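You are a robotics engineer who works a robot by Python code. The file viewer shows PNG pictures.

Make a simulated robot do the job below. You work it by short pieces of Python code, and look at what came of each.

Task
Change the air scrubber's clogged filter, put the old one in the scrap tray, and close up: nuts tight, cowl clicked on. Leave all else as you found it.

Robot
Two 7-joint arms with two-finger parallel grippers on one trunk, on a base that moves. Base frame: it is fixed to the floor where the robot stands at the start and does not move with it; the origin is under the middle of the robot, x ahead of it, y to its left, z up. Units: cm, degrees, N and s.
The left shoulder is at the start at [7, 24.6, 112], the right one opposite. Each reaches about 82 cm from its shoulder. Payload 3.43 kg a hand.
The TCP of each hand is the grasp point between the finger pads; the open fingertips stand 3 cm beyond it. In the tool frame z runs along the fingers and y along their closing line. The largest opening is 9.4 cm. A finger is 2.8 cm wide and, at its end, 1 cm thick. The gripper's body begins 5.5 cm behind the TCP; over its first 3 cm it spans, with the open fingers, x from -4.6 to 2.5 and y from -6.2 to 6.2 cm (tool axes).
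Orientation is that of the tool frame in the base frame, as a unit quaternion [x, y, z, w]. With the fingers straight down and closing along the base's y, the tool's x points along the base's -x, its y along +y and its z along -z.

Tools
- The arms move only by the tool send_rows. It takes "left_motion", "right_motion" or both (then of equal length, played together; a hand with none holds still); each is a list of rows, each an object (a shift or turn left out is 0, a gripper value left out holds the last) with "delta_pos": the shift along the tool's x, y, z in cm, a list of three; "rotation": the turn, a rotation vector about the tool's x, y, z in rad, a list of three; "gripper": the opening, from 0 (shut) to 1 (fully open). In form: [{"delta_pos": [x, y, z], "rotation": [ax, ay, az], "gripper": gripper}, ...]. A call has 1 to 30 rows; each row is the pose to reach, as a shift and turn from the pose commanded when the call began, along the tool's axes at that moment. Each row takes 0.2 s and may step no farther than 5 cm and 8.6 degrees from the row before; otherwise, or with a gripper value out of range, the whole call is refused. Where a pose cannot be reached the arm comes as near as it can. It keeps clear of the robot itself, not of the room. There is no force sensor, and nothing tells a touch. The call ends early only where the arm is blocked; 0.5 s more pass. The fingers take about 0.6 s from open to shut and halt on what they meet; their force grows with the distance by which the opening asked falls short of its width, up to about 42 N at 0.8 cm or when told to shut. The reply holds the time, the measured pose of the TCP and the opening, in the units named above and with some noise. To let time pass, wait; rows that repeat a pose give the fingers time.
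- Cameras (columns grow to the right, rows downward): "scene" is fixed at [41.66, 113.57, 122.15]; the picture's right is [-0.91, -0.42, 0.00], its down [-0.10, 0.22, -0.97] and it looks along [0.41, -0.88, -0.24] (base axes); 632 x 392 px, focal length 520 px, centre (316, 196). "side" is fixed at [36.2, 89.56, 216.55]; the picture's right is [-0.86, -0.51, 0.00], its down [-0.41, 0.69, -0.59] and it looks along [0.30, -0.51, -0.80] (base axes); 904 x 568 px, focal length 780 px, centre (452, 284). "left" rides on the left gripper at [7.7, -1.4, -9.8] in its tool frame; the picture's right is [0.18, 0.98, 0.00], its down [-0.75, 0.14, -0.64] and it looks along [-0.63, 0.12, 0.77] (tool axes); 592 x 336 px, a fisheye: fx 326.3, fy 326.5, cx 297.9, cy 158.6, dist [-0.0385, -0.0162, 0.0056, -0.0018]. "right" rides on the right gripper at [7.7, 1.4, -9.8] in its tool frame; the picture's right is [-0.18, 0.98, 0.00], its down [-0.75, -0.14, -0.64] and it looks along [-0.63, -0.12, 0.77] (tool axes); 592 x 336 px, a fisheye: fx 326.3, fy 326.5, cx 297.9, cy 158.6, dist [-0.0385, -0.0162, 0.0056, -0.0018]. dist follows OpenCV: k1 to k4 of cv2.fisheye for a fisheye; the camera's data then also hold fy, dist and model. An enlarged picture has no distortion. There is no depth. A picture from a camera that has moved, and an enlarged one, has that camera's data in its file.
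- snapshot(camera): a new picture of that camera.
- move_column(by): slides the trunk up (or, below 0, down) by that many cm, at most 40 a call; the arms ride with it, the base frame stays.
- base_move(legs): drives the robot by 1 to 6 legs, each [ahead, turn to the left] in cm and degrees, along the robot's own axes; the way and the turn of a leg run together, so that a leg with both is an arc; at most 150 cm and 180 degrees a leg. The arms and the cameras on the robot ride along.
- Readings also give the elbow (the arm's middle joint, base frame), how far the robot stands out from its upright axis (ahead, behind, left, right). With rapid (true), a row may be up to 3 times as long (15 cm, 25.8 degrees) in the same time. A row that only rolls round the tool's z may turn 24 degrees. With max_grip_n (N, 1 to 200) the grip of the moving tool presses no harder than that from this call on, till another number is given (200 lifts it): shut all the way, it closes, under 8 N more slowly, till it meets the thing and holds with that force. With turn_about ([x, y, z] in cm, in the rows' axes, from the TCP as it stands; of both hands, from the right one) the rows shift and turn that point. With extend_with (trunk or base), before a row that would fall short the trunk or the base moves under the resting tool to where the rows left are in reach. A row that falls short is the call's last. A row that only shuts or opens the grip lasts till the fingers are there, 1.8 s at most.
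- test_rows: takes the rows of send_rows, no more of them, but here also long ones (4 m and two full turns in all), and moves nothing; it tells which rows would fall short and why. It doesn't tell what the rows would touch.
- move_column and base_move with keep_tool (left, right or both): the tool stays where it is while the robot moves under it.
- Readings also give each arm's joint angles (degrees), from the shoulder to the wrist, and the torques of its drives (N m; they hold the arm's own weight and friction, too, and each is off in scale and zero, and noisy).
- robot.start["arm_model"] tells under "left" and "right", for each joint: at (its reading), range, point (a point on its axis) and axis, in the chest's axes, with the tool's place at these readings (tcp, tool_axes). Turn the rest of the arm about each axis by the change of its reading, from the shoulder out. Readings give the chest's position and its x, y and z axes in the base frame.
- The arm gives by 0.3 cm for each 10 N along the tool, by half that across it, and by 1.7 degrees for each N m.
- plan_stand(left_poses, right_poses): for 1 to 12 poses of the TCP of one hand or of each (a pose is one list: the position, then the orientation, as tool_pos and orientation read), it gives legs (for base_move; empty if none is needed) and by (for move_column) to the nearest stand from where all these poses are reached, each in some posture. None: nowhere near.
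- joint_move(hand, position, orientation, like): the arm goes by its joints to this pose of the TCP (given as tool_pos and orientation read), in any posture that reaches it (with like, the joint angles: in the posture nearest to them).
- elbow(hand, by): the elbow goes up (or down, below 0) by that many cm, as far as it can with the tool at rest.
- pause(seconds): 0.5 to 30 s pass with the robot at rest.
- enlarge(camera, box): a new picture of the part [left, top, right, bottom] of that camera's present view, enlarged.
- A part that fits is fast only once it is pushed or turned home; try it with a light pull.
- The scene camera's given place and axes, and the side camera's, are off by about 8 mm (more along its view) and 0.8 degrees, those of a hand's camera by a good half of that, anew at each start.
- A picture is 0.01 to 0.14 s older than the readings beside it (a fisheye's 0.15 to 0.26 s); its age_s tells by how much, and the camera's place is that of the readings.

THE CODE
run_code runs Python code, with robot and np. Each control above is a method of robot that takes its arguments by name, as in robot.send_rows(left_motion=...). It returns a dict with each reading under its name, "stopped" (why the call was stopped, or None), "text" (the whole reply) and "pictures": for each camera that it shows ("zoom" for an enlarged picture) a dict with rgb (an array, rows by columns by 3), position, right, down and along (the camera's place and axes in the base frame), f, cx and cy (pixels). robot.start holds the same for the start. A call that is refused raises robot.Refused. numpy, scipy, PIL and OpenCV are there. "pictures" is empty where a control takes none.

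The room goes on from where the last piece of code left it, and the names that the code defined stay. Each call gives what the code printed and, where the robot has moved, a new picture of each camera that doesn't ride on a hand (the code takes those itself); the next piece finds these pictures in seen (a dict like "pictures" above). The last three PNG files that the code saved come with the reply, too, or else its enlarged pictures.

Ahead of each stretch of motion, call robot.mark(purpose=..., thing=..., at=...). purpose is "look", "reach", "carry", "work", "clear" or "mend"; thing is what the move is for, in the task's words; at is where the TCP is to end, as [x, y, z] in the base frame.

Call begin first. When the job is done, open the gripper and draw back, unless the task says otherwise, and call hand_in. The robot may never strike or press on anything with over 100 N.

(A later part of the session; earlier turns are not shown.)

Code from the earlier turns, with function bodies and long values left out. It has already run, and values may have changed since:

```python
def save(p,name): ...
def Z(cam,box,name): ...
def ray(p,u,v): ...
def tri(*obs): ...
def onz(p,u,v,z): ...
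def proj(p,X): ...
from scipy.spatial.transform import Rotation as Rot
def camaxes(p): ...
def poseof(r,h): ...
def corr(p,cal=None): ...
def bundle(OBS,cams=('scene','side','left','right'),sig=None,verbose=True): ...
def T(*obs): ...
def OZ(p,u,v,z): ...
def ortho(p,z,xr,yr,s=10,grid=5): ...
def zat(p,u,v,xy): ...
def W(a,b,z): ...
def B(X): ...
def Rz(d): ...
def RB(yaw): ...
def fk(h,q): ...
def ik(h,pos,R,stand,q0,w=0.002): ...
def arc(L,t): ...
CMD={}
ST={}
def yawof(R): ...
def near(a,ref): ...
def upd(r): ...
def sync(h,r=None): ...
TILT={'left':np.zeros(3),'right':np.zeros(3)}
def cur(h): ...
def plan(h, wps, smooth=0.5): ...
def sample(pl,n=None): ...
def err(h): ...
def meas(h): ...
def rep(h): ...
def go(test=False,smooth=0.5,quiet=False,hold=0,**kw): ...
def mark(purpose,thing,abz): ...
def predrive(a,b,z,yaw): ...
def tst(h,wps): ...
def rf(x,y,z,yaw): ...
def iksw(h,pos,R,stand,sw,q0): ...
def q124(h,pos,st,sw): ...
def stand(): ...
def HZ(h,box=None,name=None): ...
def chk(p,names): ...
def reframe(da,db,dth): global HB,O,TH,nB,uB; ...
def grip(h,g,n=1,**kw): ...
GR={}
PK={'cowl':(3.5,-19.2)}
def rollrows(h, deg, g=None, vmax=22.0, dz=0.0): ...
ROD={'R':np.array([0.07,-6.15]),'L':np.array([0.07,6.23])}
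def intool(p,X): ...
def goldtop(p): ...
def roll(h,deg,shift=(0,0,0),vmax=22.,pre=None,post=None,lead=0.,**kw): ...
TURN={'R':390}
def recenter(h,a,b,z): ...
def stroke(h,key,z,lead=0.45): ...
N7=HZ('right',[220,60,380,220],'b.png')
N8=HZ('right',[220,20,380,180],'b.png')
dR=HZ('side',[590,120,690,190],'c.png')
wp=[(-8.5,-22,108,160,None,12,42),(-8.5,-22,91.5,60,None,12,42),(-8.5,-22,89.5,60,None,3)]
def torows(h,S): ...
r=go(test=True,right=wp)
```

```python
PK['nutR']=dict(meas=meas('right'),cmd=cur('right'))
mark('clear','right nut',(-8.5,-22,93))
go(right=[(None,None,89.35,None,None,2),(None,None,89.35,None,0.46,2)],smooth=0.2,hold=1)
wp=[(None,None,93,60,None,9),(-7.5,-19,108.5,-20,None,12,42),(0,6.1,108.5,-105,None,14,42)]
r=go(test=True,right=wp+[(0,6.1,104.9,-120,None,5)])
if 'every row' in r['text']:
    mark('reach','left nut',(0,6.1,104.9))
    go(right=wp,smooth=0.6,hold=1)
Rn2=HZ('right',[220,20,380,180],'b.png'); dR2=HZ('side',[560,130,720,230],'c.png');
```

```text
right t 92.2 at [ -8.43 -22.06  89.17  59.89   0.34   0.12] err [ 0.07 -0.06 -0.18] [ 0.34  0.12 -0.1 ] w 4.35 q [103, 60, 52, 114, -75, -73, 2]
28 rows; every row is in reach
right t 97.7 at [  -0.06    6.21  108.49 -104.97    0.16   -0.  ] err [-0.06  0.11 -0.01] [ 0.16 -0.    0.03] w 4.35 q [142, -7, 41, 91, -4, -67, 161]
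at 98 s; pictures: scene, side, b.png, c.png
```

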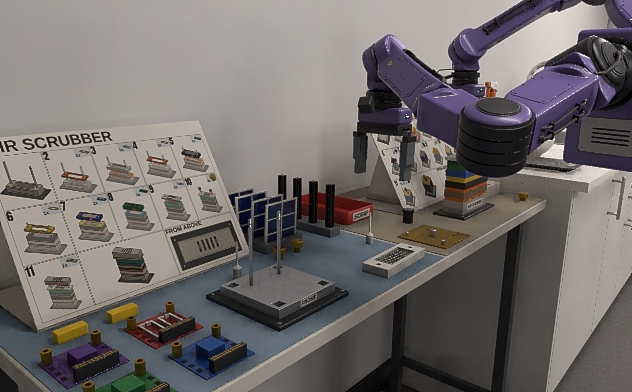

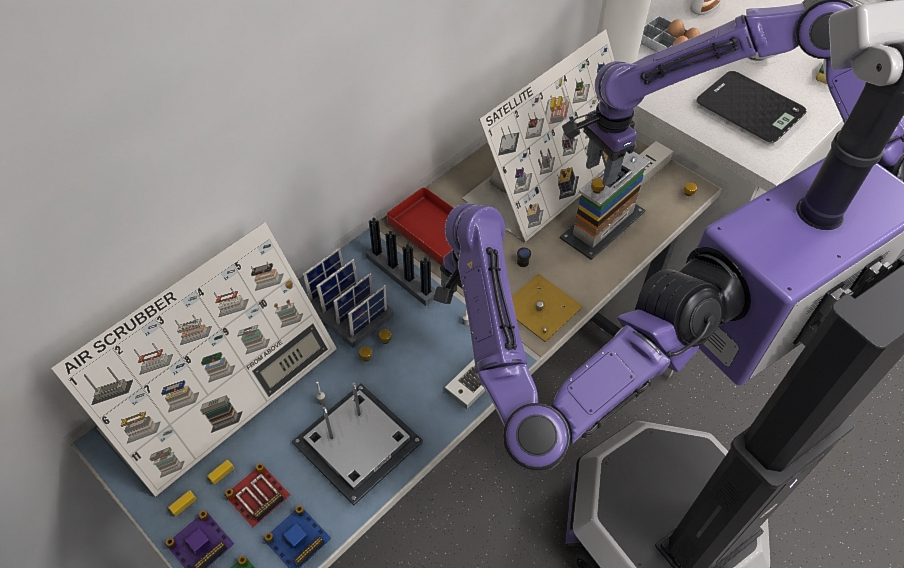

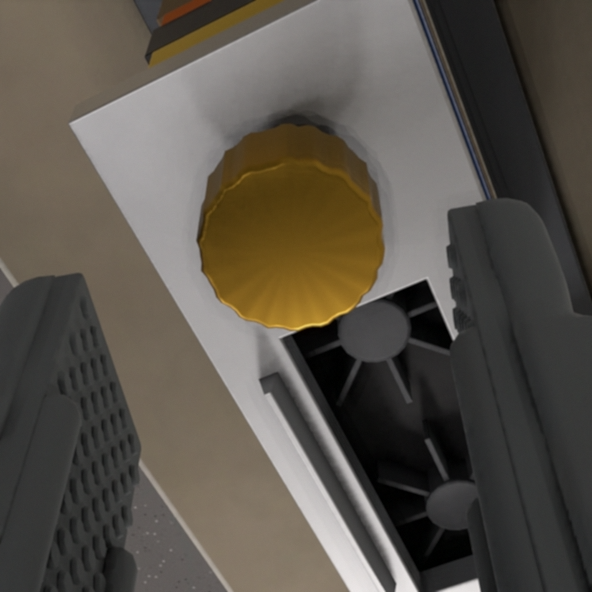

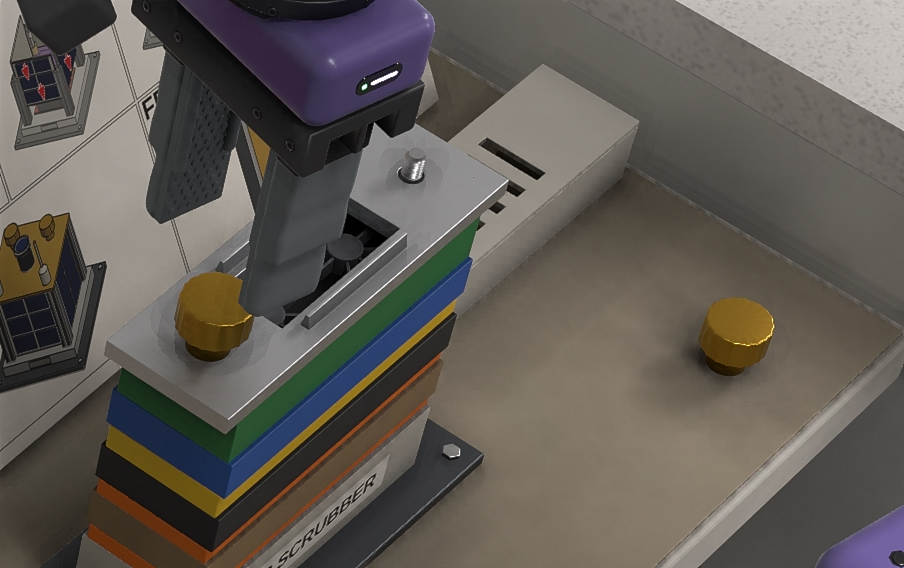

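```python
X=B(OZ(Rn2,291,245,103.35)); print(X)
ROD['L']=X[:2]+[-0.07,-0.14]; print(ROD['L'])
assert abs(ROD['L'][0])<0.3 and abs(ROD['L'][1]-6.1)<0.3
go(right=[(*ROD['L'],104.85,-112,0.46,4)],smooth=0.6)
print(robot.test_rows(right_motion=rollrows('right',390,vmax=20))['text'])
grip('right',0)
M0=HZ('right',[220,60,380,220],'a.png')
mark('work','left nut',(*ROD['L'],105))
roll('right',385,lead=0.2,vmax=18); TURN['L']=385
M1=HZ('right',[220,60,380,220],'b.png'); HZ('side',[555,145,655,215],'c.png');
```

```text
[  0.148   5.996 103.35 ]
[0.078 5.856]
right t 99.6 at [   0.      5.93  105.03 -112.      0.4    -0.11] err [-0.08  0.07  0.18] [ 0.4  -0.11 -0.  ] w 4.35 q [140, -10, 37, 92, -4, -61, 165]
every row is in reach
right t 100.5 at [  -0.17    5.81  104.79 -112.      0.35    0.3 ] err [-0.25 -0.04 -0.06] [ 0.35  0.3  -0.  ] w 2.62 q [140, -10, 37, 92, -4, -61, 165]
   tq [14.62, 7.03, 2.3, -6.12, -0.34, 0.38, 0.13]
right t 105.7 at [  0.     5.93 104.95 273.39   0.3    0.21] err [-0.08  0.07 -0.1 ] [0.3  0.21 0.39] w 2.63 q [78, 13, 107, 92, -55, -130, -162]
   tq [16.17, 1.55, 9.35, 1.68, -0.87, -0.79, 0.1]
at 106 s; pictures: scene, side, a.png, b.png, c.png
```

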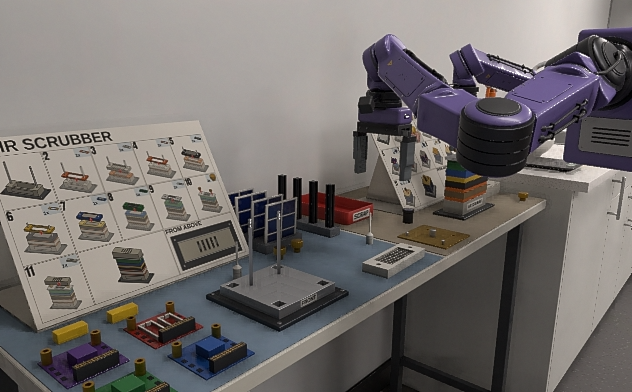

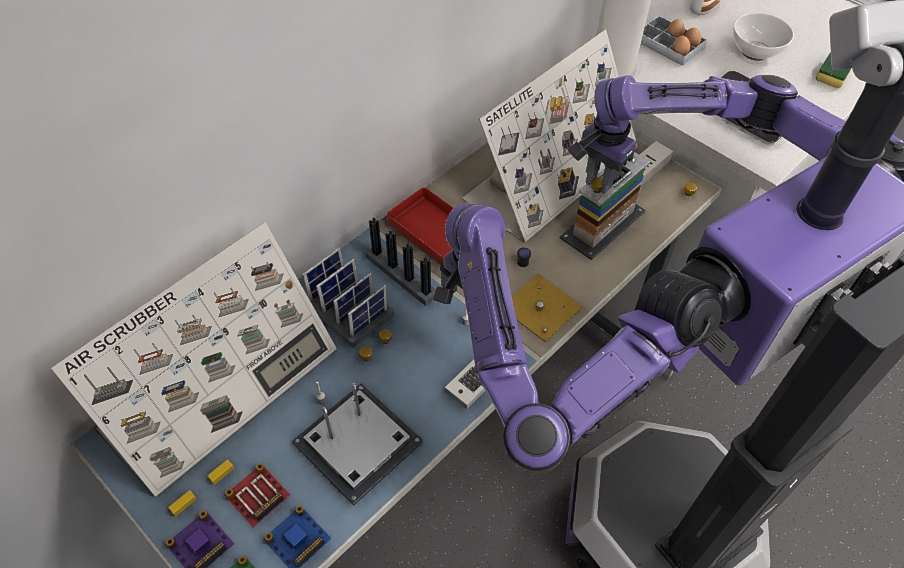

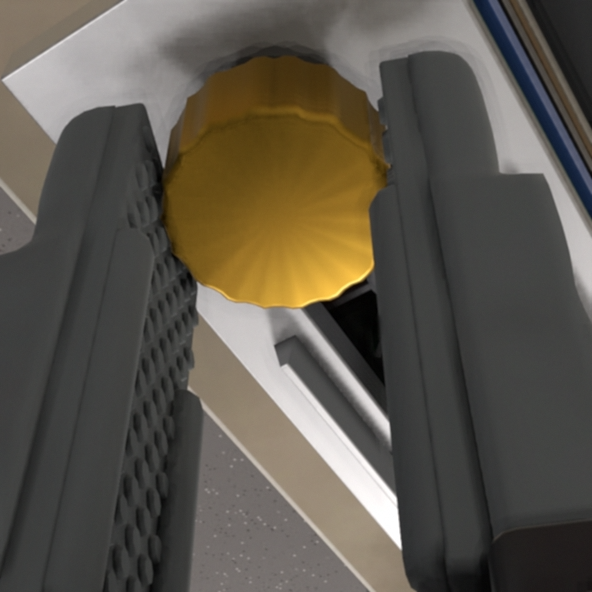

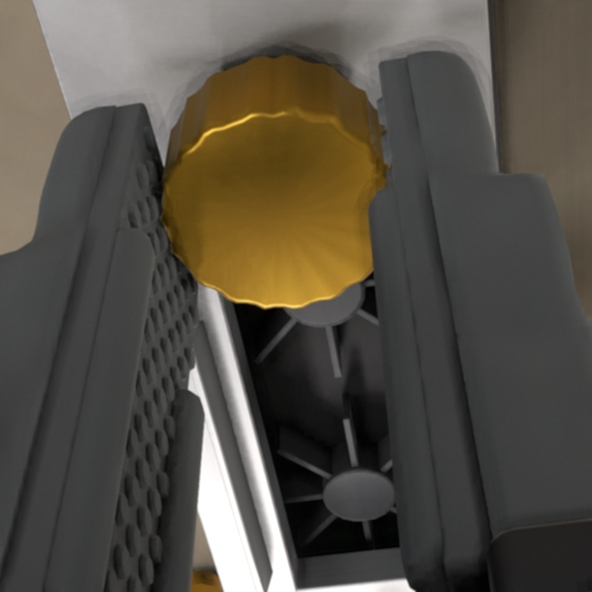

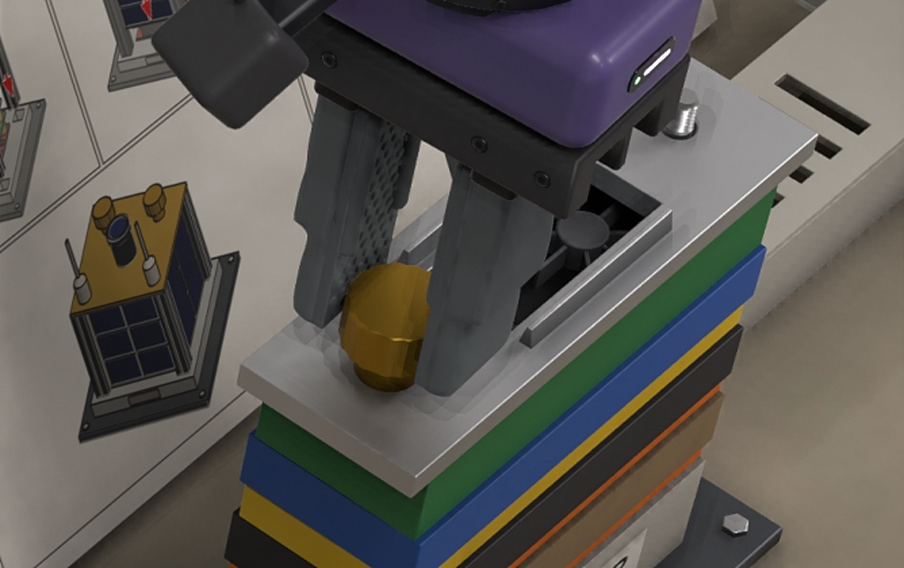

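```python
ROD['L']=np.array([0.02,6.05])
def stroke(h,key,z,lead=0.45,deg=385):
    roll(h,-deg,shift=recenter(h,*ROD[key],z),pre=0.46,post=0,vmax=23)
    roll(h,deg,lead=lead,vmax=20); TURN[key]+=deg
stroke('right','L',105.0,lead=0.2)
M2=HZ('right',[220,60,380,220],'a.png')
stroke('right','L',105.15,lead=0.25)
M3=HZ('right',[220,60,380,220],'b.png'); HZ('side',[555,145,655,215],'c.png');
```

```text
right t 111.1 at [  -0.11    6.11  105.06 -112.26    0.24   -0.1 ] err [-0.13  0.06  0.06] [ 0.24 -0.1  -0.26] w 2.63 q [140, -10, 38, 92, -4, -61, 166]
   tq [14.13, 7.26, 2.67, -5.19, -0.19, 0.04, 0.07]
right t 115.9 at [ -0.06   6.16 105.2  272.98   0.     0.  ] err [-0.08  0.11  0.  ] [ 0.    0.   -0.02] w 2.63 q [78, 12, 106, 91, -54, -131, -162]
   tq [15.1, 0.98, 8.57, 2.37, -0.51, -0.3, 0.06]
right t 121.5 at [  -0.05    6.11  105.16 -112.05    0.      0.  ] err [-0.07  0.06  0.01] [ 0.    0.   -0.05] w 2.61 q [141, -10, 38, 92, -4, -62, 166]
   tq [13.37, 6.68, 2.93, -5.13, -0.07, 0.11, 0.09]
right t 126.5 at [ -0.06   6.   105.29 272.9    0.07   0.09] err [-0.08 -0.05 -0.11] [ 0.07  0.09 -0.1 ] w 2.61 q [78, 12, 107, 92, -54, -131, -161]
   tq [17.71, -0.59, 10.24, 2.76, -0.29, -0.16, 0.06]
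at 126 s; pictures: scene, side, a.png, b.png, c.png
```

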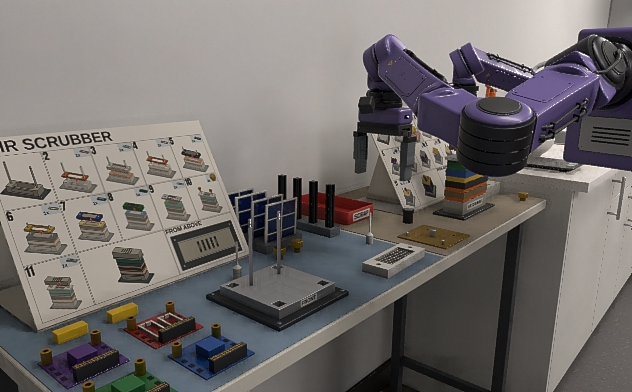

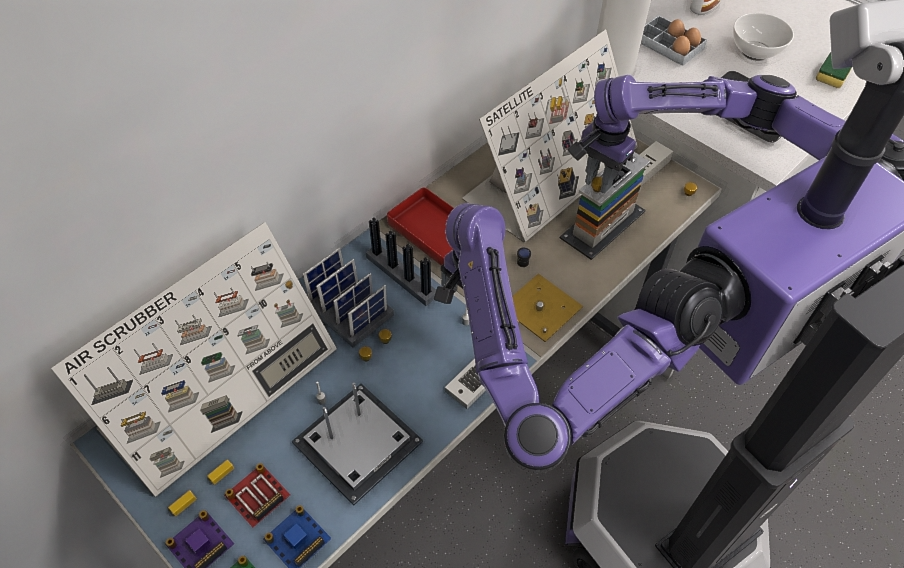

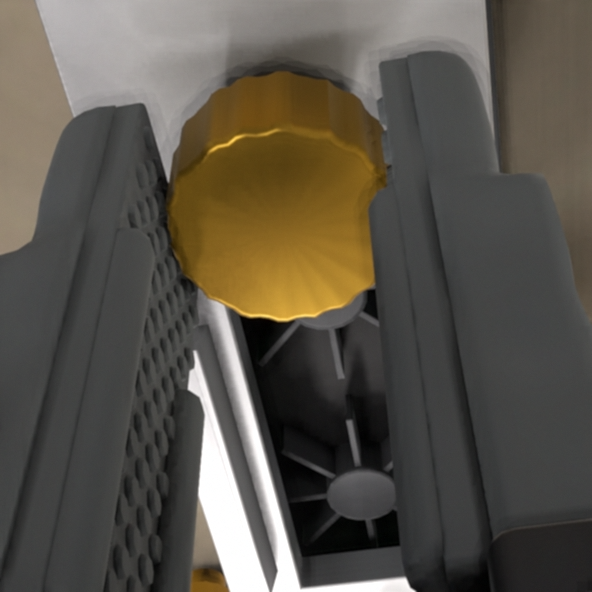

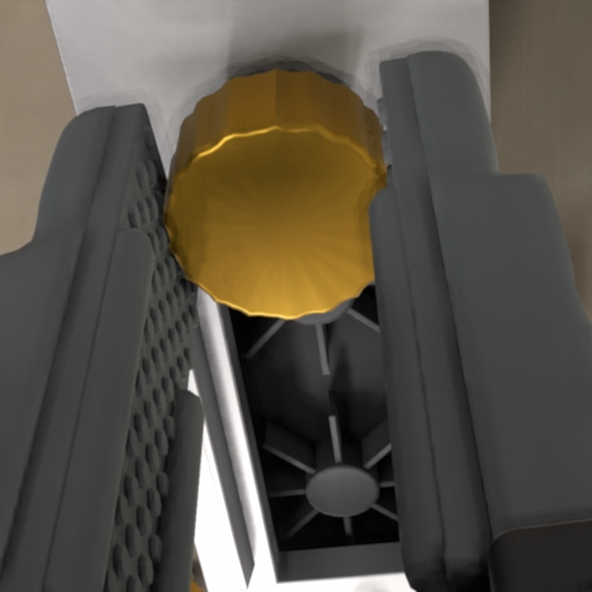

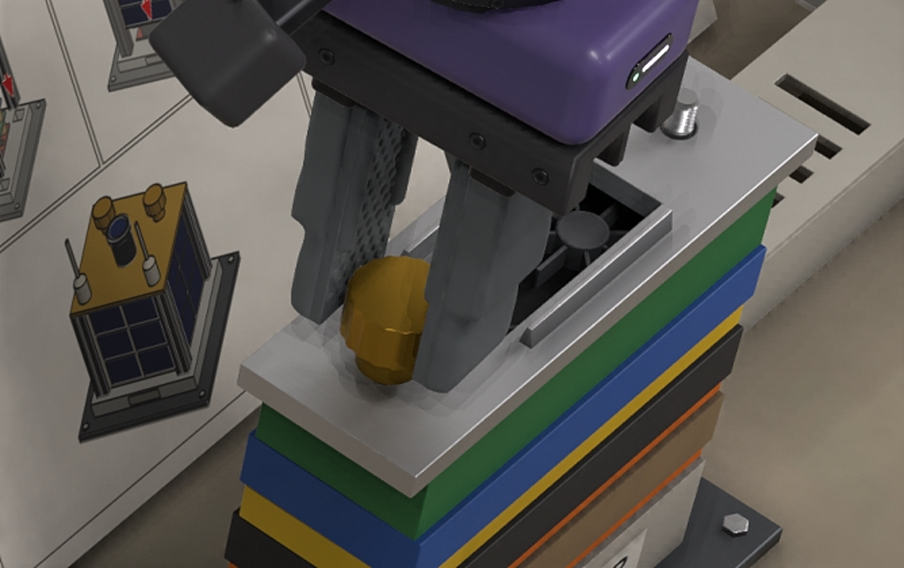

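```python
stroke('right','L',105.3,lead=0.4)
M4=HZ('right',[220,60,380,220],'a.png')
GR['nutL']=dict(meas=meas('right'),cmd=cur('right'),pic=M4)
go(right=[(None,None,106.2,None,None,1.5)],smooth=0.3); print('   tq',ST['right_joint torques'])
if err('right')[0][2]>-0.3:
    mark('carry','left nut',(-8.5,-15.5,89.3))
    go(right=[(None,None,108.3,None,None,4)],hold=2); print('   tq',ST['right_joint torques'])
M8=HZ('right',[220,20,380,180],'b.png'); dL=HZ('side',[555,145,655,215],'c.png');
```

```text
right t 131.8 at [   0.05    6.25  105.32 -112.15    0.09    0.08] err [0.03 0.2  0.02] [ 0.09  0.08 -0.15] w 2.61 q [140, -10, 38, 91, -4, -62, 166]
   tq [14.24, 6.71, 2.82, -4.92, -0.02, 0.23, 0.17]
right t 136.6 at [ -0.01   5.96 105.62 273.39   0.48   0.07] err [-0.03 -0.09 -0.08] [0.48 0.07 0.39] w 2.62 q [77, 12, 108, 92, -54, -133, -160]
   tq [15.92, -0.09, 9.44, 3.04, -0.03, -0.19, 0.08]
right t 137.8 at [ -0.02   6.04 106.04 273.23   0.41  -0.02] err [-0.04 -0.01 -0.16] [ 0.41 -0.02  0.23] w 2.62 q [78, 12, 108, 92, -53, -133, -160]
   tq [16.73, 0.27, 9.13, 3.37, -0.02, 0.02, 0.14]
right t 139.5 at [  0.03   6.06 108.19 273.14   0.41  -0.02] err [ 0.01  0.01 -0.11] [ 0.41 -0.02  0.14] w 2.62 q [81, 12, 108, 91, -49, -134, -159]
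   tq [15.92, -0.21, 9.21, 2.34, -0.16, 0.07, 0.07]
at 140 s; pictures: scene, side, a.png, b.png, c.png
```

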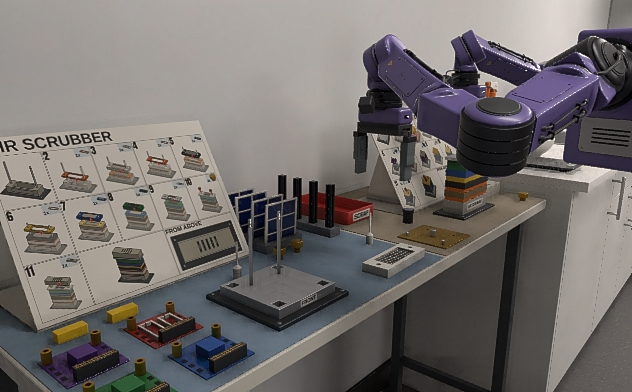

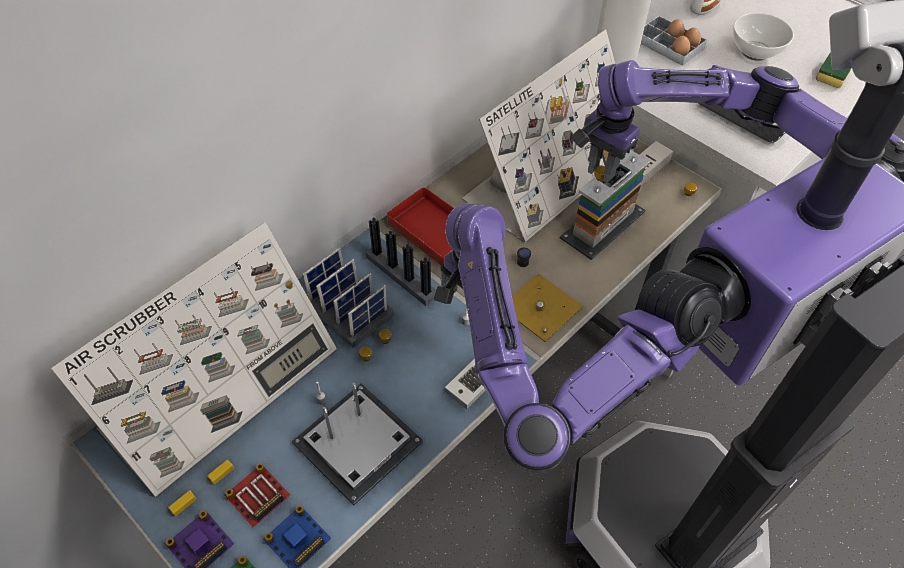

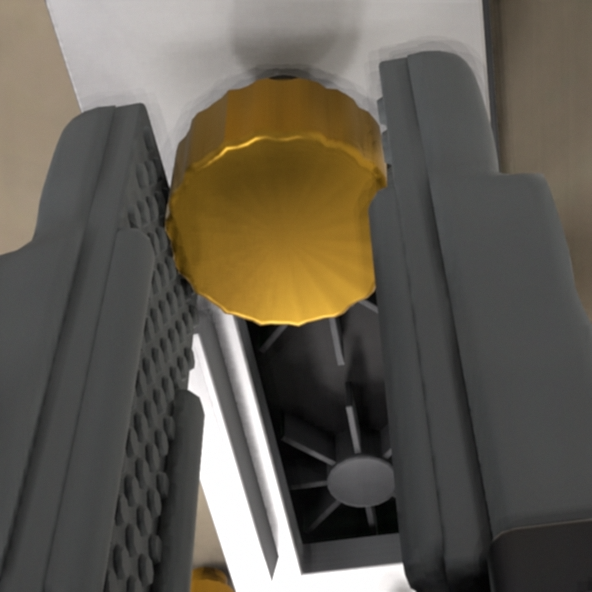

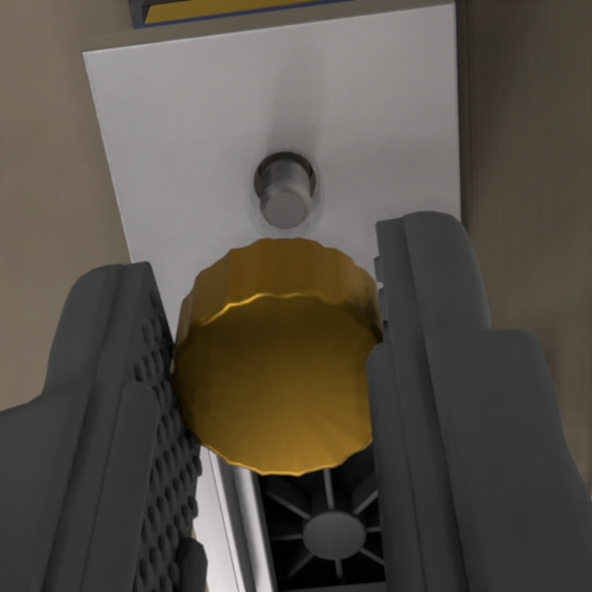

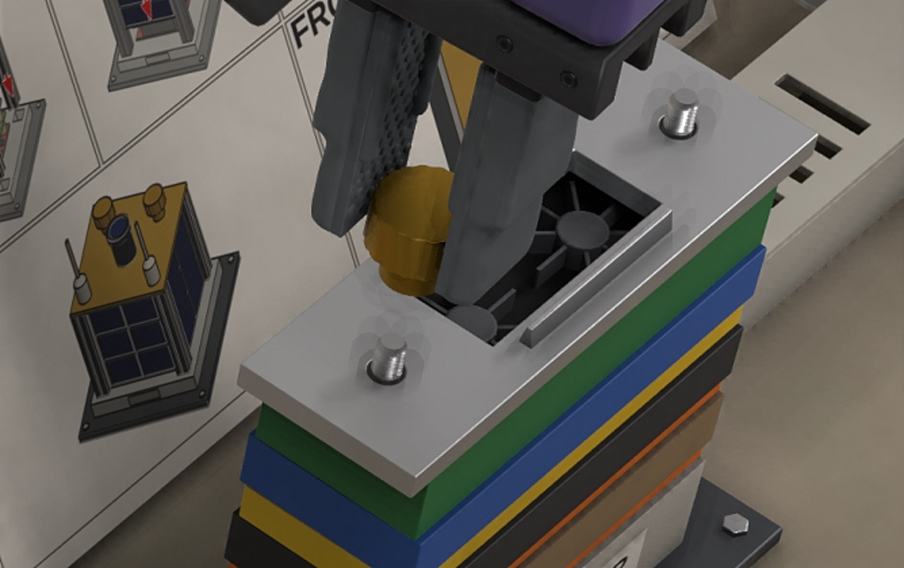

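```python
wp=[(-8.5,-15.5,108.3,160,None,12,42),(-8.5,-15.5,93,90,None,12,42),(-8.5,-15.5,89.8,90,None,4),(-8.5,-15.5,89.3,90,None,1.5)]
r=go(test=True,right=wp)
if 'every row' in r['text']:
    go(right=wp,smooth=0.6,hold=1); print('   tq',ST['right_joint torques'])
HZ('right',[220,60,380,220],'b.png'); HZ('side',[630,150,730,220],'c.png');
print('plate width',np.linalg.norm(OZ(M8,83,52,100.75)-OZ(M8,454,5,100.75)),B(OZ(M8,83,52,100.75)),B(OZ(M8,454,5,100.75)))
print('side: plate',B(OZ(dL,241,364,100.75)),B(OZ(dL,416,480,100.75)),B(OZ(dL,817,136,100.75)))
print('blue',B(OZ(dL,247,434,97.35)),B(OZ(dL,421,554,97.35)),B(OZ(dL,765,246,97.35)))
print('black',B(OZ(dL,231,511,94.35)),B(OZ(dL,741,325,94.35)))
print('rods',B(OZ(dL,391,343,101.85)),B(OZ(dL,684,98,101.85)),'holes',B(OZ(dL,386,371,100.75)),B(OZ(dL,678,126,100.75)),B(OZ(M8,285,182,100.75)))
```

```text
30 rows; every row is in reach
right t 146.6 at [ -8.45 -15.31  89.32  90.29   0.02  -0.16] err [0.05 0.19 0.02] [ 0.02 -0.16  0.29] w 2.62 q [79, 56, 78, 116, -79, -88, -13]
   tq [11.87, 1.41, 7.15, 2.4, -0.07, -0.03, 0.17]
plate width 5.5516934353402565 [ -2.706   8.413 100.75 ] [  2.845   8.395 100.75 ]
side: plate [  2.833   8.526 100.75 ] [ -2.787   8.568 100.75 ] [ -2.714  -8.632 100.75 ]
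blue [ 2.873  7.464 97.35 ] [-2.907  7.61  97.35 ] [-2.623 -7.64  97.35 ]
black [ 2.907  7.411 94.35 ] [-2.604 -7.635 94.35 ]
rods [  0.051   6.219 101.85 ] [  0.075  -6.23  101.85 ] holes [  0.068   6.11  100.75 ] [  0.094  -6.349 100.75 ] [  0.059   6.025 100.75 ]
at 147 s; pictures: scene, side, b.png, c.png
```

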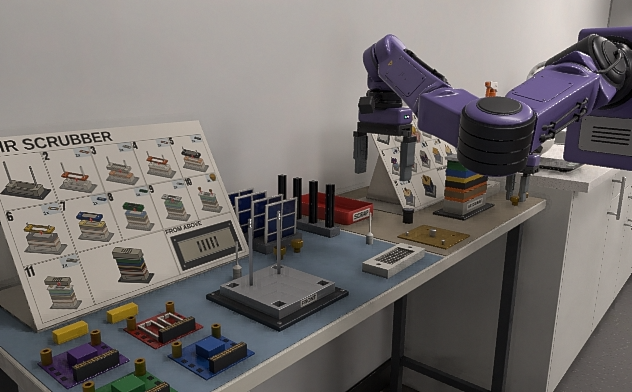

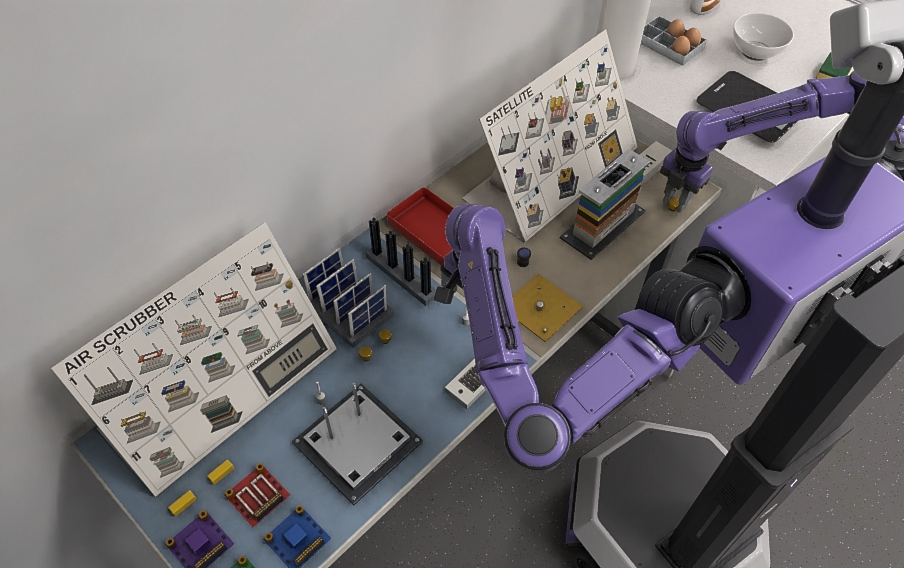

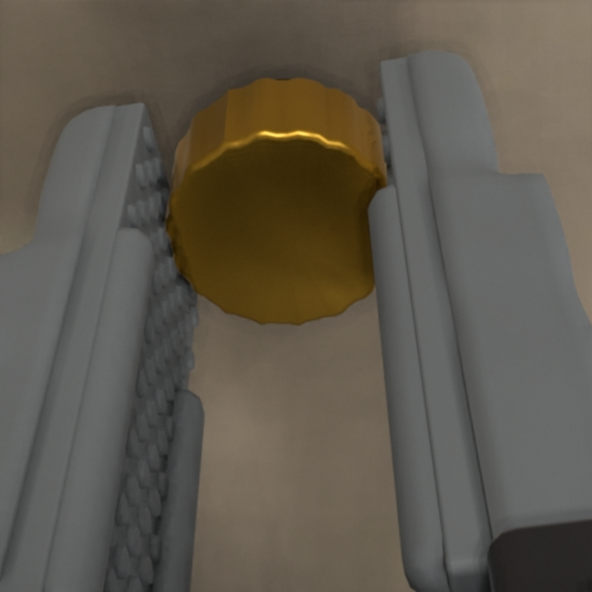

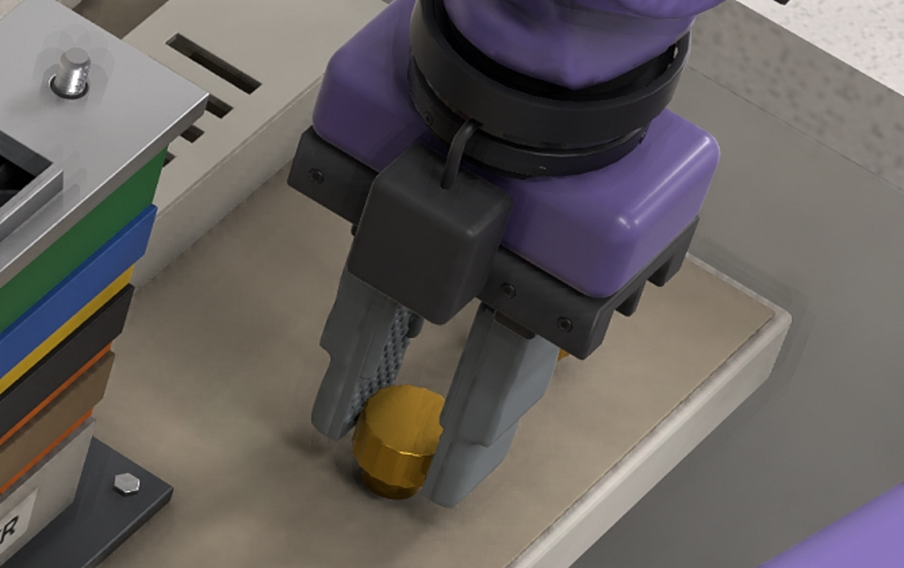

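```python
PK['nutL']=dict(meas=meas('right'),cmd=cur('right'))
mark('clear','left nut',(-8.5,-15.5,93))
grip('right',0.46)
wp=[(None,None,93,90,None,9),(-8,-15,106.5,90,0.8,14),(0,-0.1,106.5,90,0.8,12)]
r=go(test=True,right=wp+[(0,-0.1,96.2,90,None,5),(0,-0.1,107.5,90,None,5),(-1,-21,107.5,90,None,8)])
if 'every row' in r['text']:
    mark('reach','scrubber layers above the filter',(0,-0.1,96.25))
    go(right=wp,smooth=0.7,hold=3)
Rs1=HZ('right',[190,0,400,230],'b.png'); dS1=HZ('side',[560,110,720,230],'c.png'); print(B(ST['right_elbow']))
```

```text
right t 147.2 at [ -8.54 -15.32  89.19  89.88   0.     0.  ] err [-0.04  0.18 -0.11] [ 0.    0.   -0.12] w 4.32 q [79, 56, 78, 116, -79, -88, -13]
   tq [11.96, 1.42, 8.07, 2.68, -0.19, 0.09, 0.06]
52 rows; every row is in reach
right t 151.5 at [ -0.04  -0.06 106.44  89.81   0.25  -0.05] err [-0.04  0.04 -0.06] [ 0.25 -0.05 -0.19] w 7.51 q [100, 24, 85, 97, -48, -106, 4]
[-19.246 -27.828 126.56 ]
at 152 s; pictures: scene, side, b.png, c.png
```

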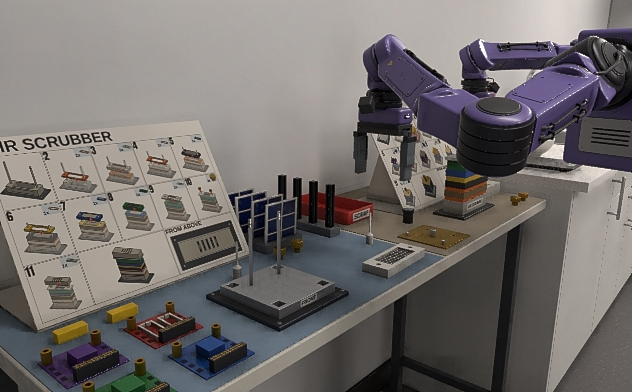

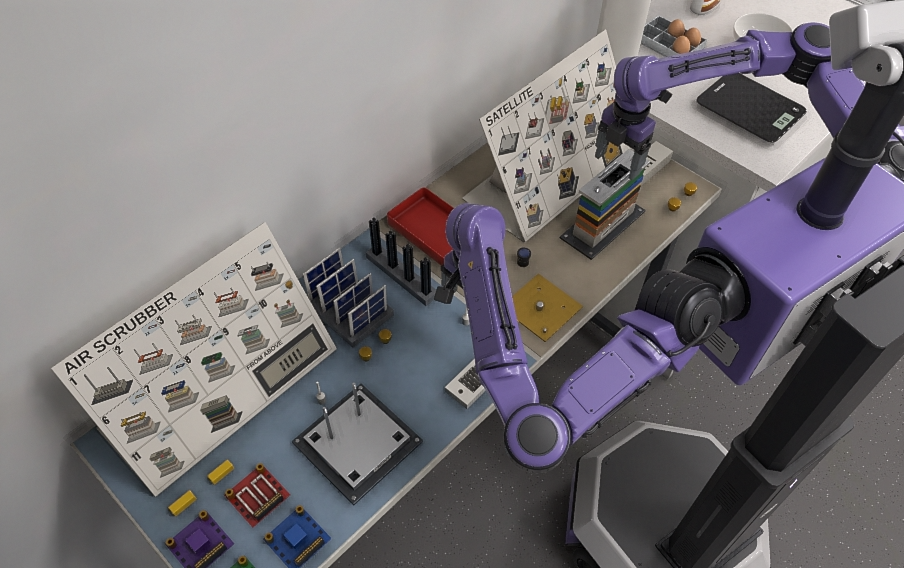

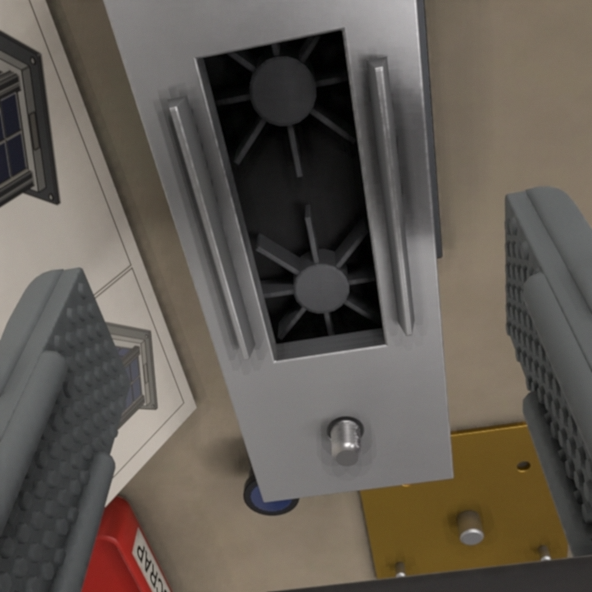

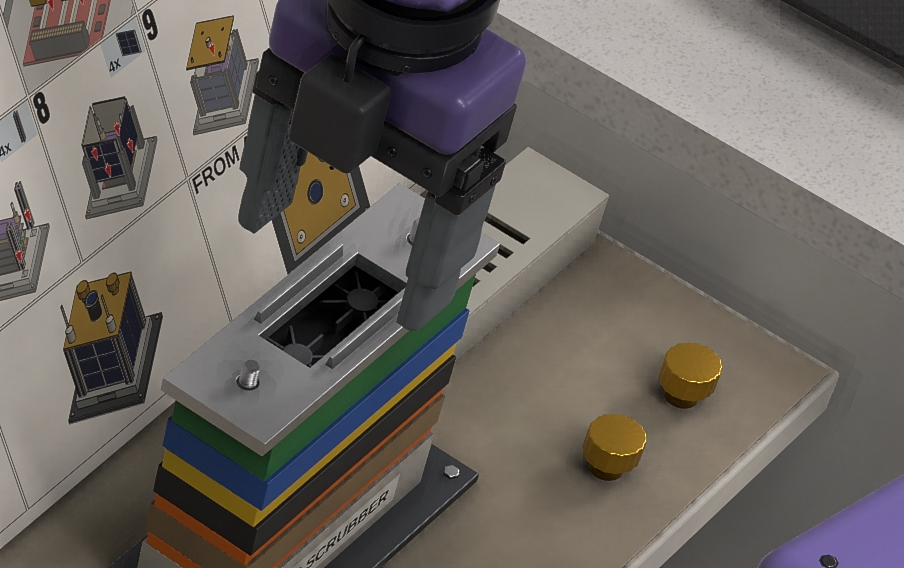

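```python
x,e=T((Rs1,408,332),(dL,529,334)); print('rib top',B(x),e)
x,e=T((Rs1,347,456),(dL,391,343),(M8,285,209)); print('rod tip',B(x),e)
print('plate',B(OZ(Rs1,263,502,100.75)),B(OZ(Rs1,453,478,100.75)),'hole',B(OZ(Rs1,345,430,100.75)))
print('window',[B(OZ(Rs1,*uv,100.75)).round(2) for uv in [(196,58),(344,28),(387,346),(275,362)]])
go(right=[(0,-0.1,98,90,0.8,6),(0,-0.1,96.4,90,0.8,2)],smooth=0.6,hold=1); print('   tq',ST['right_joint torques'])
HZ('right',None,'b.png'); HZ('side',[560,135,680,225],'c.png');
```

```text
rib top [ -2.014   2.989 101.3  ] [0.04, 0.04]
rod tip [  0.005   6.156 101.88 ] [0.11, 0.08, 0.1]
plate [  2.755   8.672 100.75 ] [ -2.896   8.675 100.75 ] hole [ -0.085   6.267 100.75 ]
window [array([  1.35,  -3.65, 100.75]), array([ -1.51,  -3.66, 100.75]), array([ -1.52,   3.68, 100.75]), array([  1.33,   3.66, 100.75])]
right t 154.8 at [ 0.03 -0.06 96.28 89.81  0.23  0.11] err [ 0.03  0.04 -0.12] [ 0.23  0.11 -0.19] w 7.51 q [88, 24, 81, 96, -63, -96, 0]
   tq [15.75, 1.29, 9.25, 1.59, -0.11, 0.02, 0.1]
at 155 s; pictures: scene, side, b.png, c.png
```

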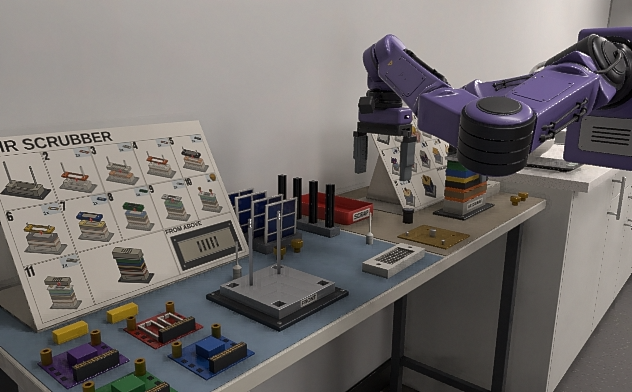

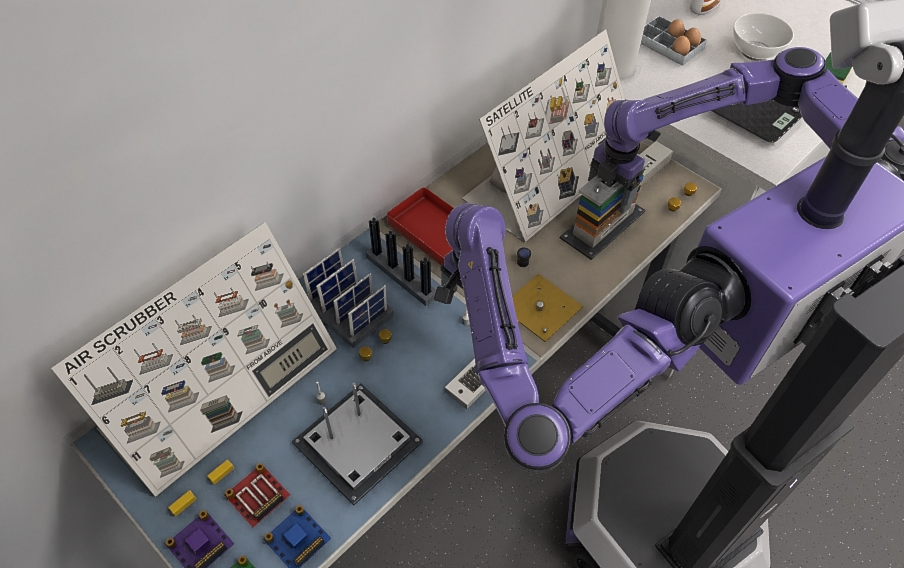

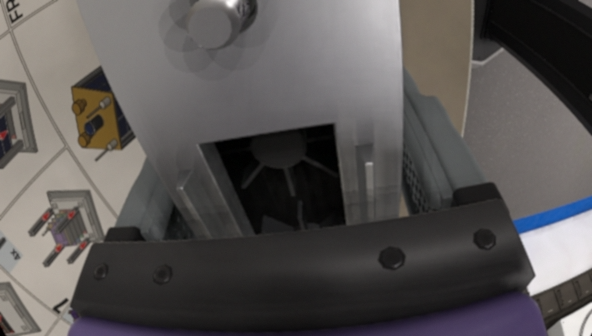

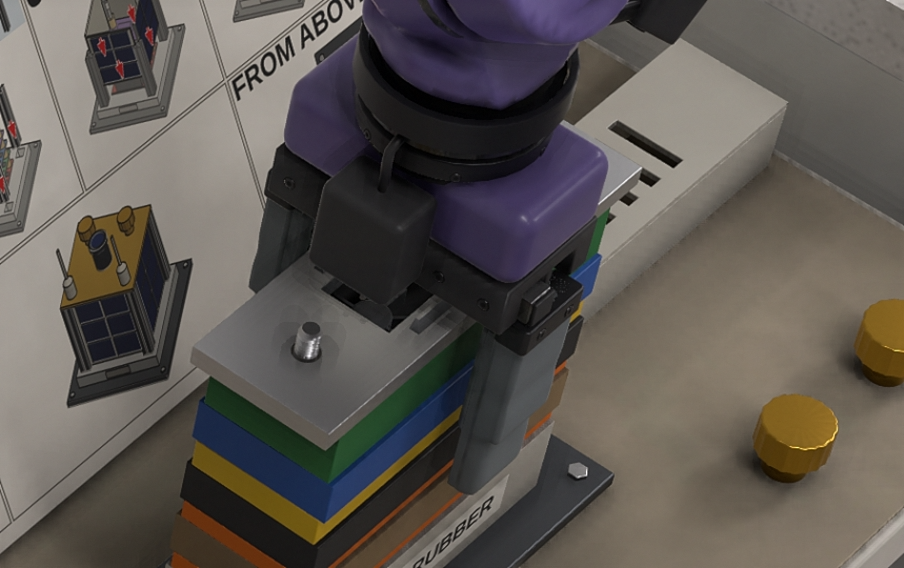

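```python
grip('right',0,n=2,max_grip_n=42)
GR['stack']=dict(meas=meas('right'),cmd=cur('right'))
St0=HZ('right',None); St0z=HZ('right',[150,0,400,240]); dSt0=HZ('side',[565,170,665,240],'a.png')
mark('work','scrubber layers above the filter',(0,-0.1,107.5))
go(right=[(None,None,97.9,None,None,1.5)],hold=1); print('   tq',ST['right_joint torques'])
HZ('scene',[425,155,515,225],'b.png'); dSt1=HZ('side',[565,170,665,240],'c.png');
```

```text
right t 155.6 at [-0.07 -0.13 96.38 89.81  0.23  0.11] err [-0.07 -0.03 -0.02] [ 0.23  0.11 -0.19] w 6.01 q [88, 24, 81, 96, -63, -96, 0]
   tq [16.38, 0.67, 9.22, 1.33, -0.2, 0.02, 0.1]
right t 157.5 at [ 0.07 -0.08 97.79 89.81  0.23  0.11] err [ 0.07  0.02 -0.11] [ 0.23  0.11 -0.19] w 6.01 q [90, 24, 81, 97, -61, -97, 0]
   tq [18.2, 0.72, 10.97, 0.71, -0.12, -0.13, 0.06]
at 158 s; pictures: scene, side, a.png, b.png, c.png
```

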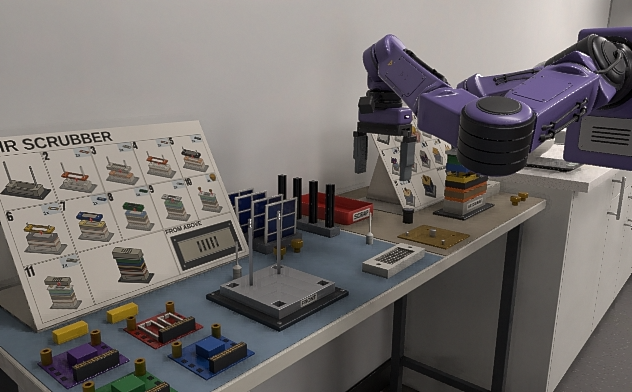

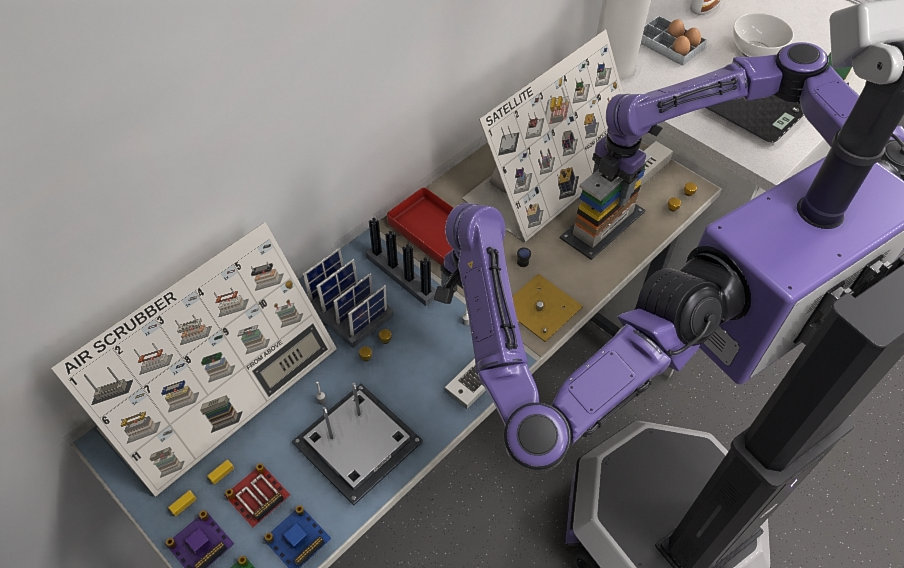

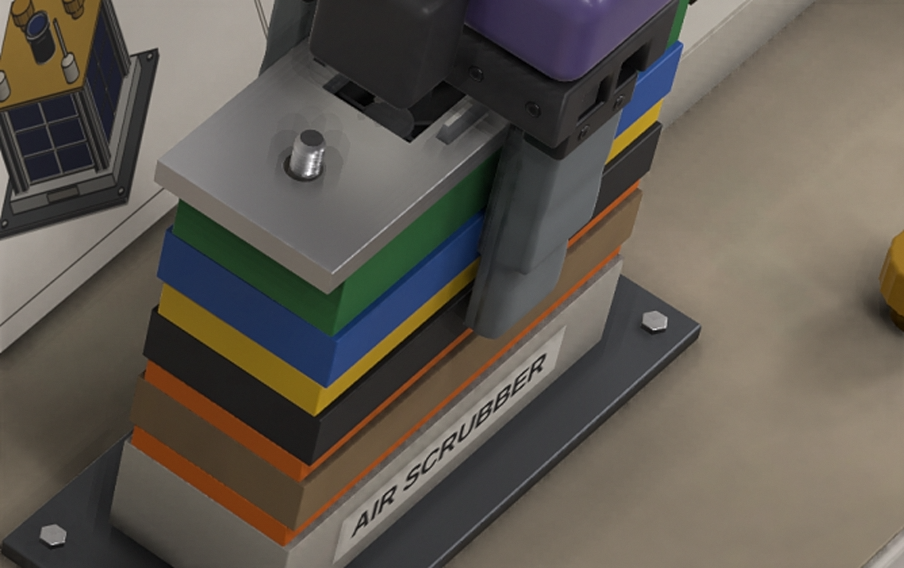

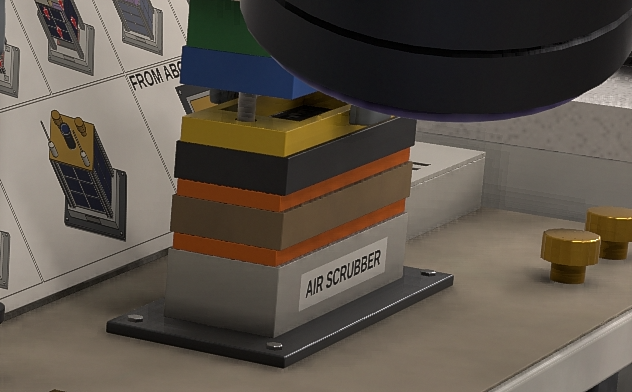

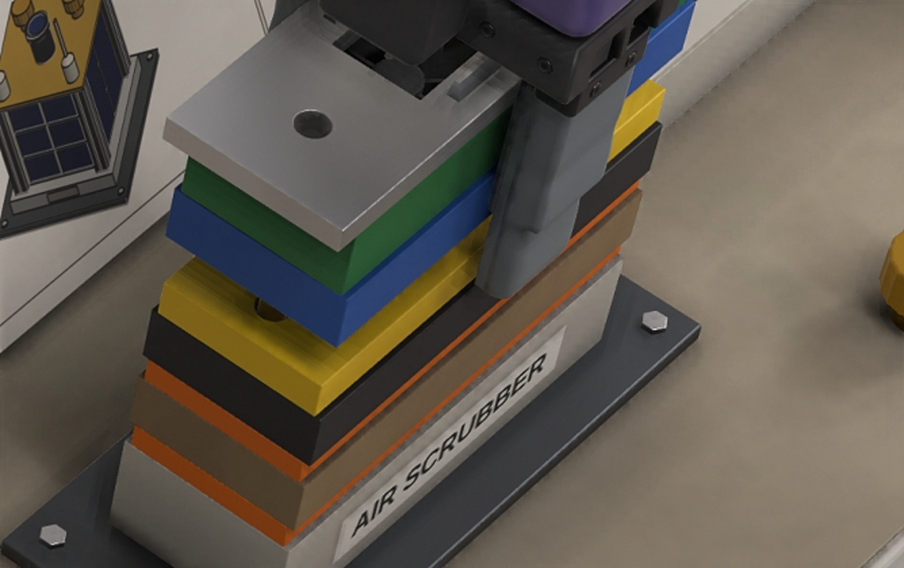

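```python
go(right=[(None,None,103.7,None,None,3)],smooth=0.8,hold=3); print('   tq',ST['right_joint torques'])
GR['b1ref']=dict(meas=meas('right'),cmd=cur('right'),side=HZ('side',[570,135,670,205],'c.png'),hand=HZ('right',None,'a.png'),handz=HZ('right',[150,0,400,240]))
HZ('scene',[425,135,515,205],'b.png');
```

```text
right t 161.0 at [  0.    -0.16 103.54  89.81   0.23   0.11] err [ 0.   -0.06 -0.16] [ 0.23  0.11 -0.19] w 6.01 q [97, 25, 83, 97, -52, -103, 3]
   tq [17.31, 1.01, 10.75, 0.22, -0.09, 0.01, 0.12]
at 161 s; pictures: scene, side, c.png, a.png, b.png
```

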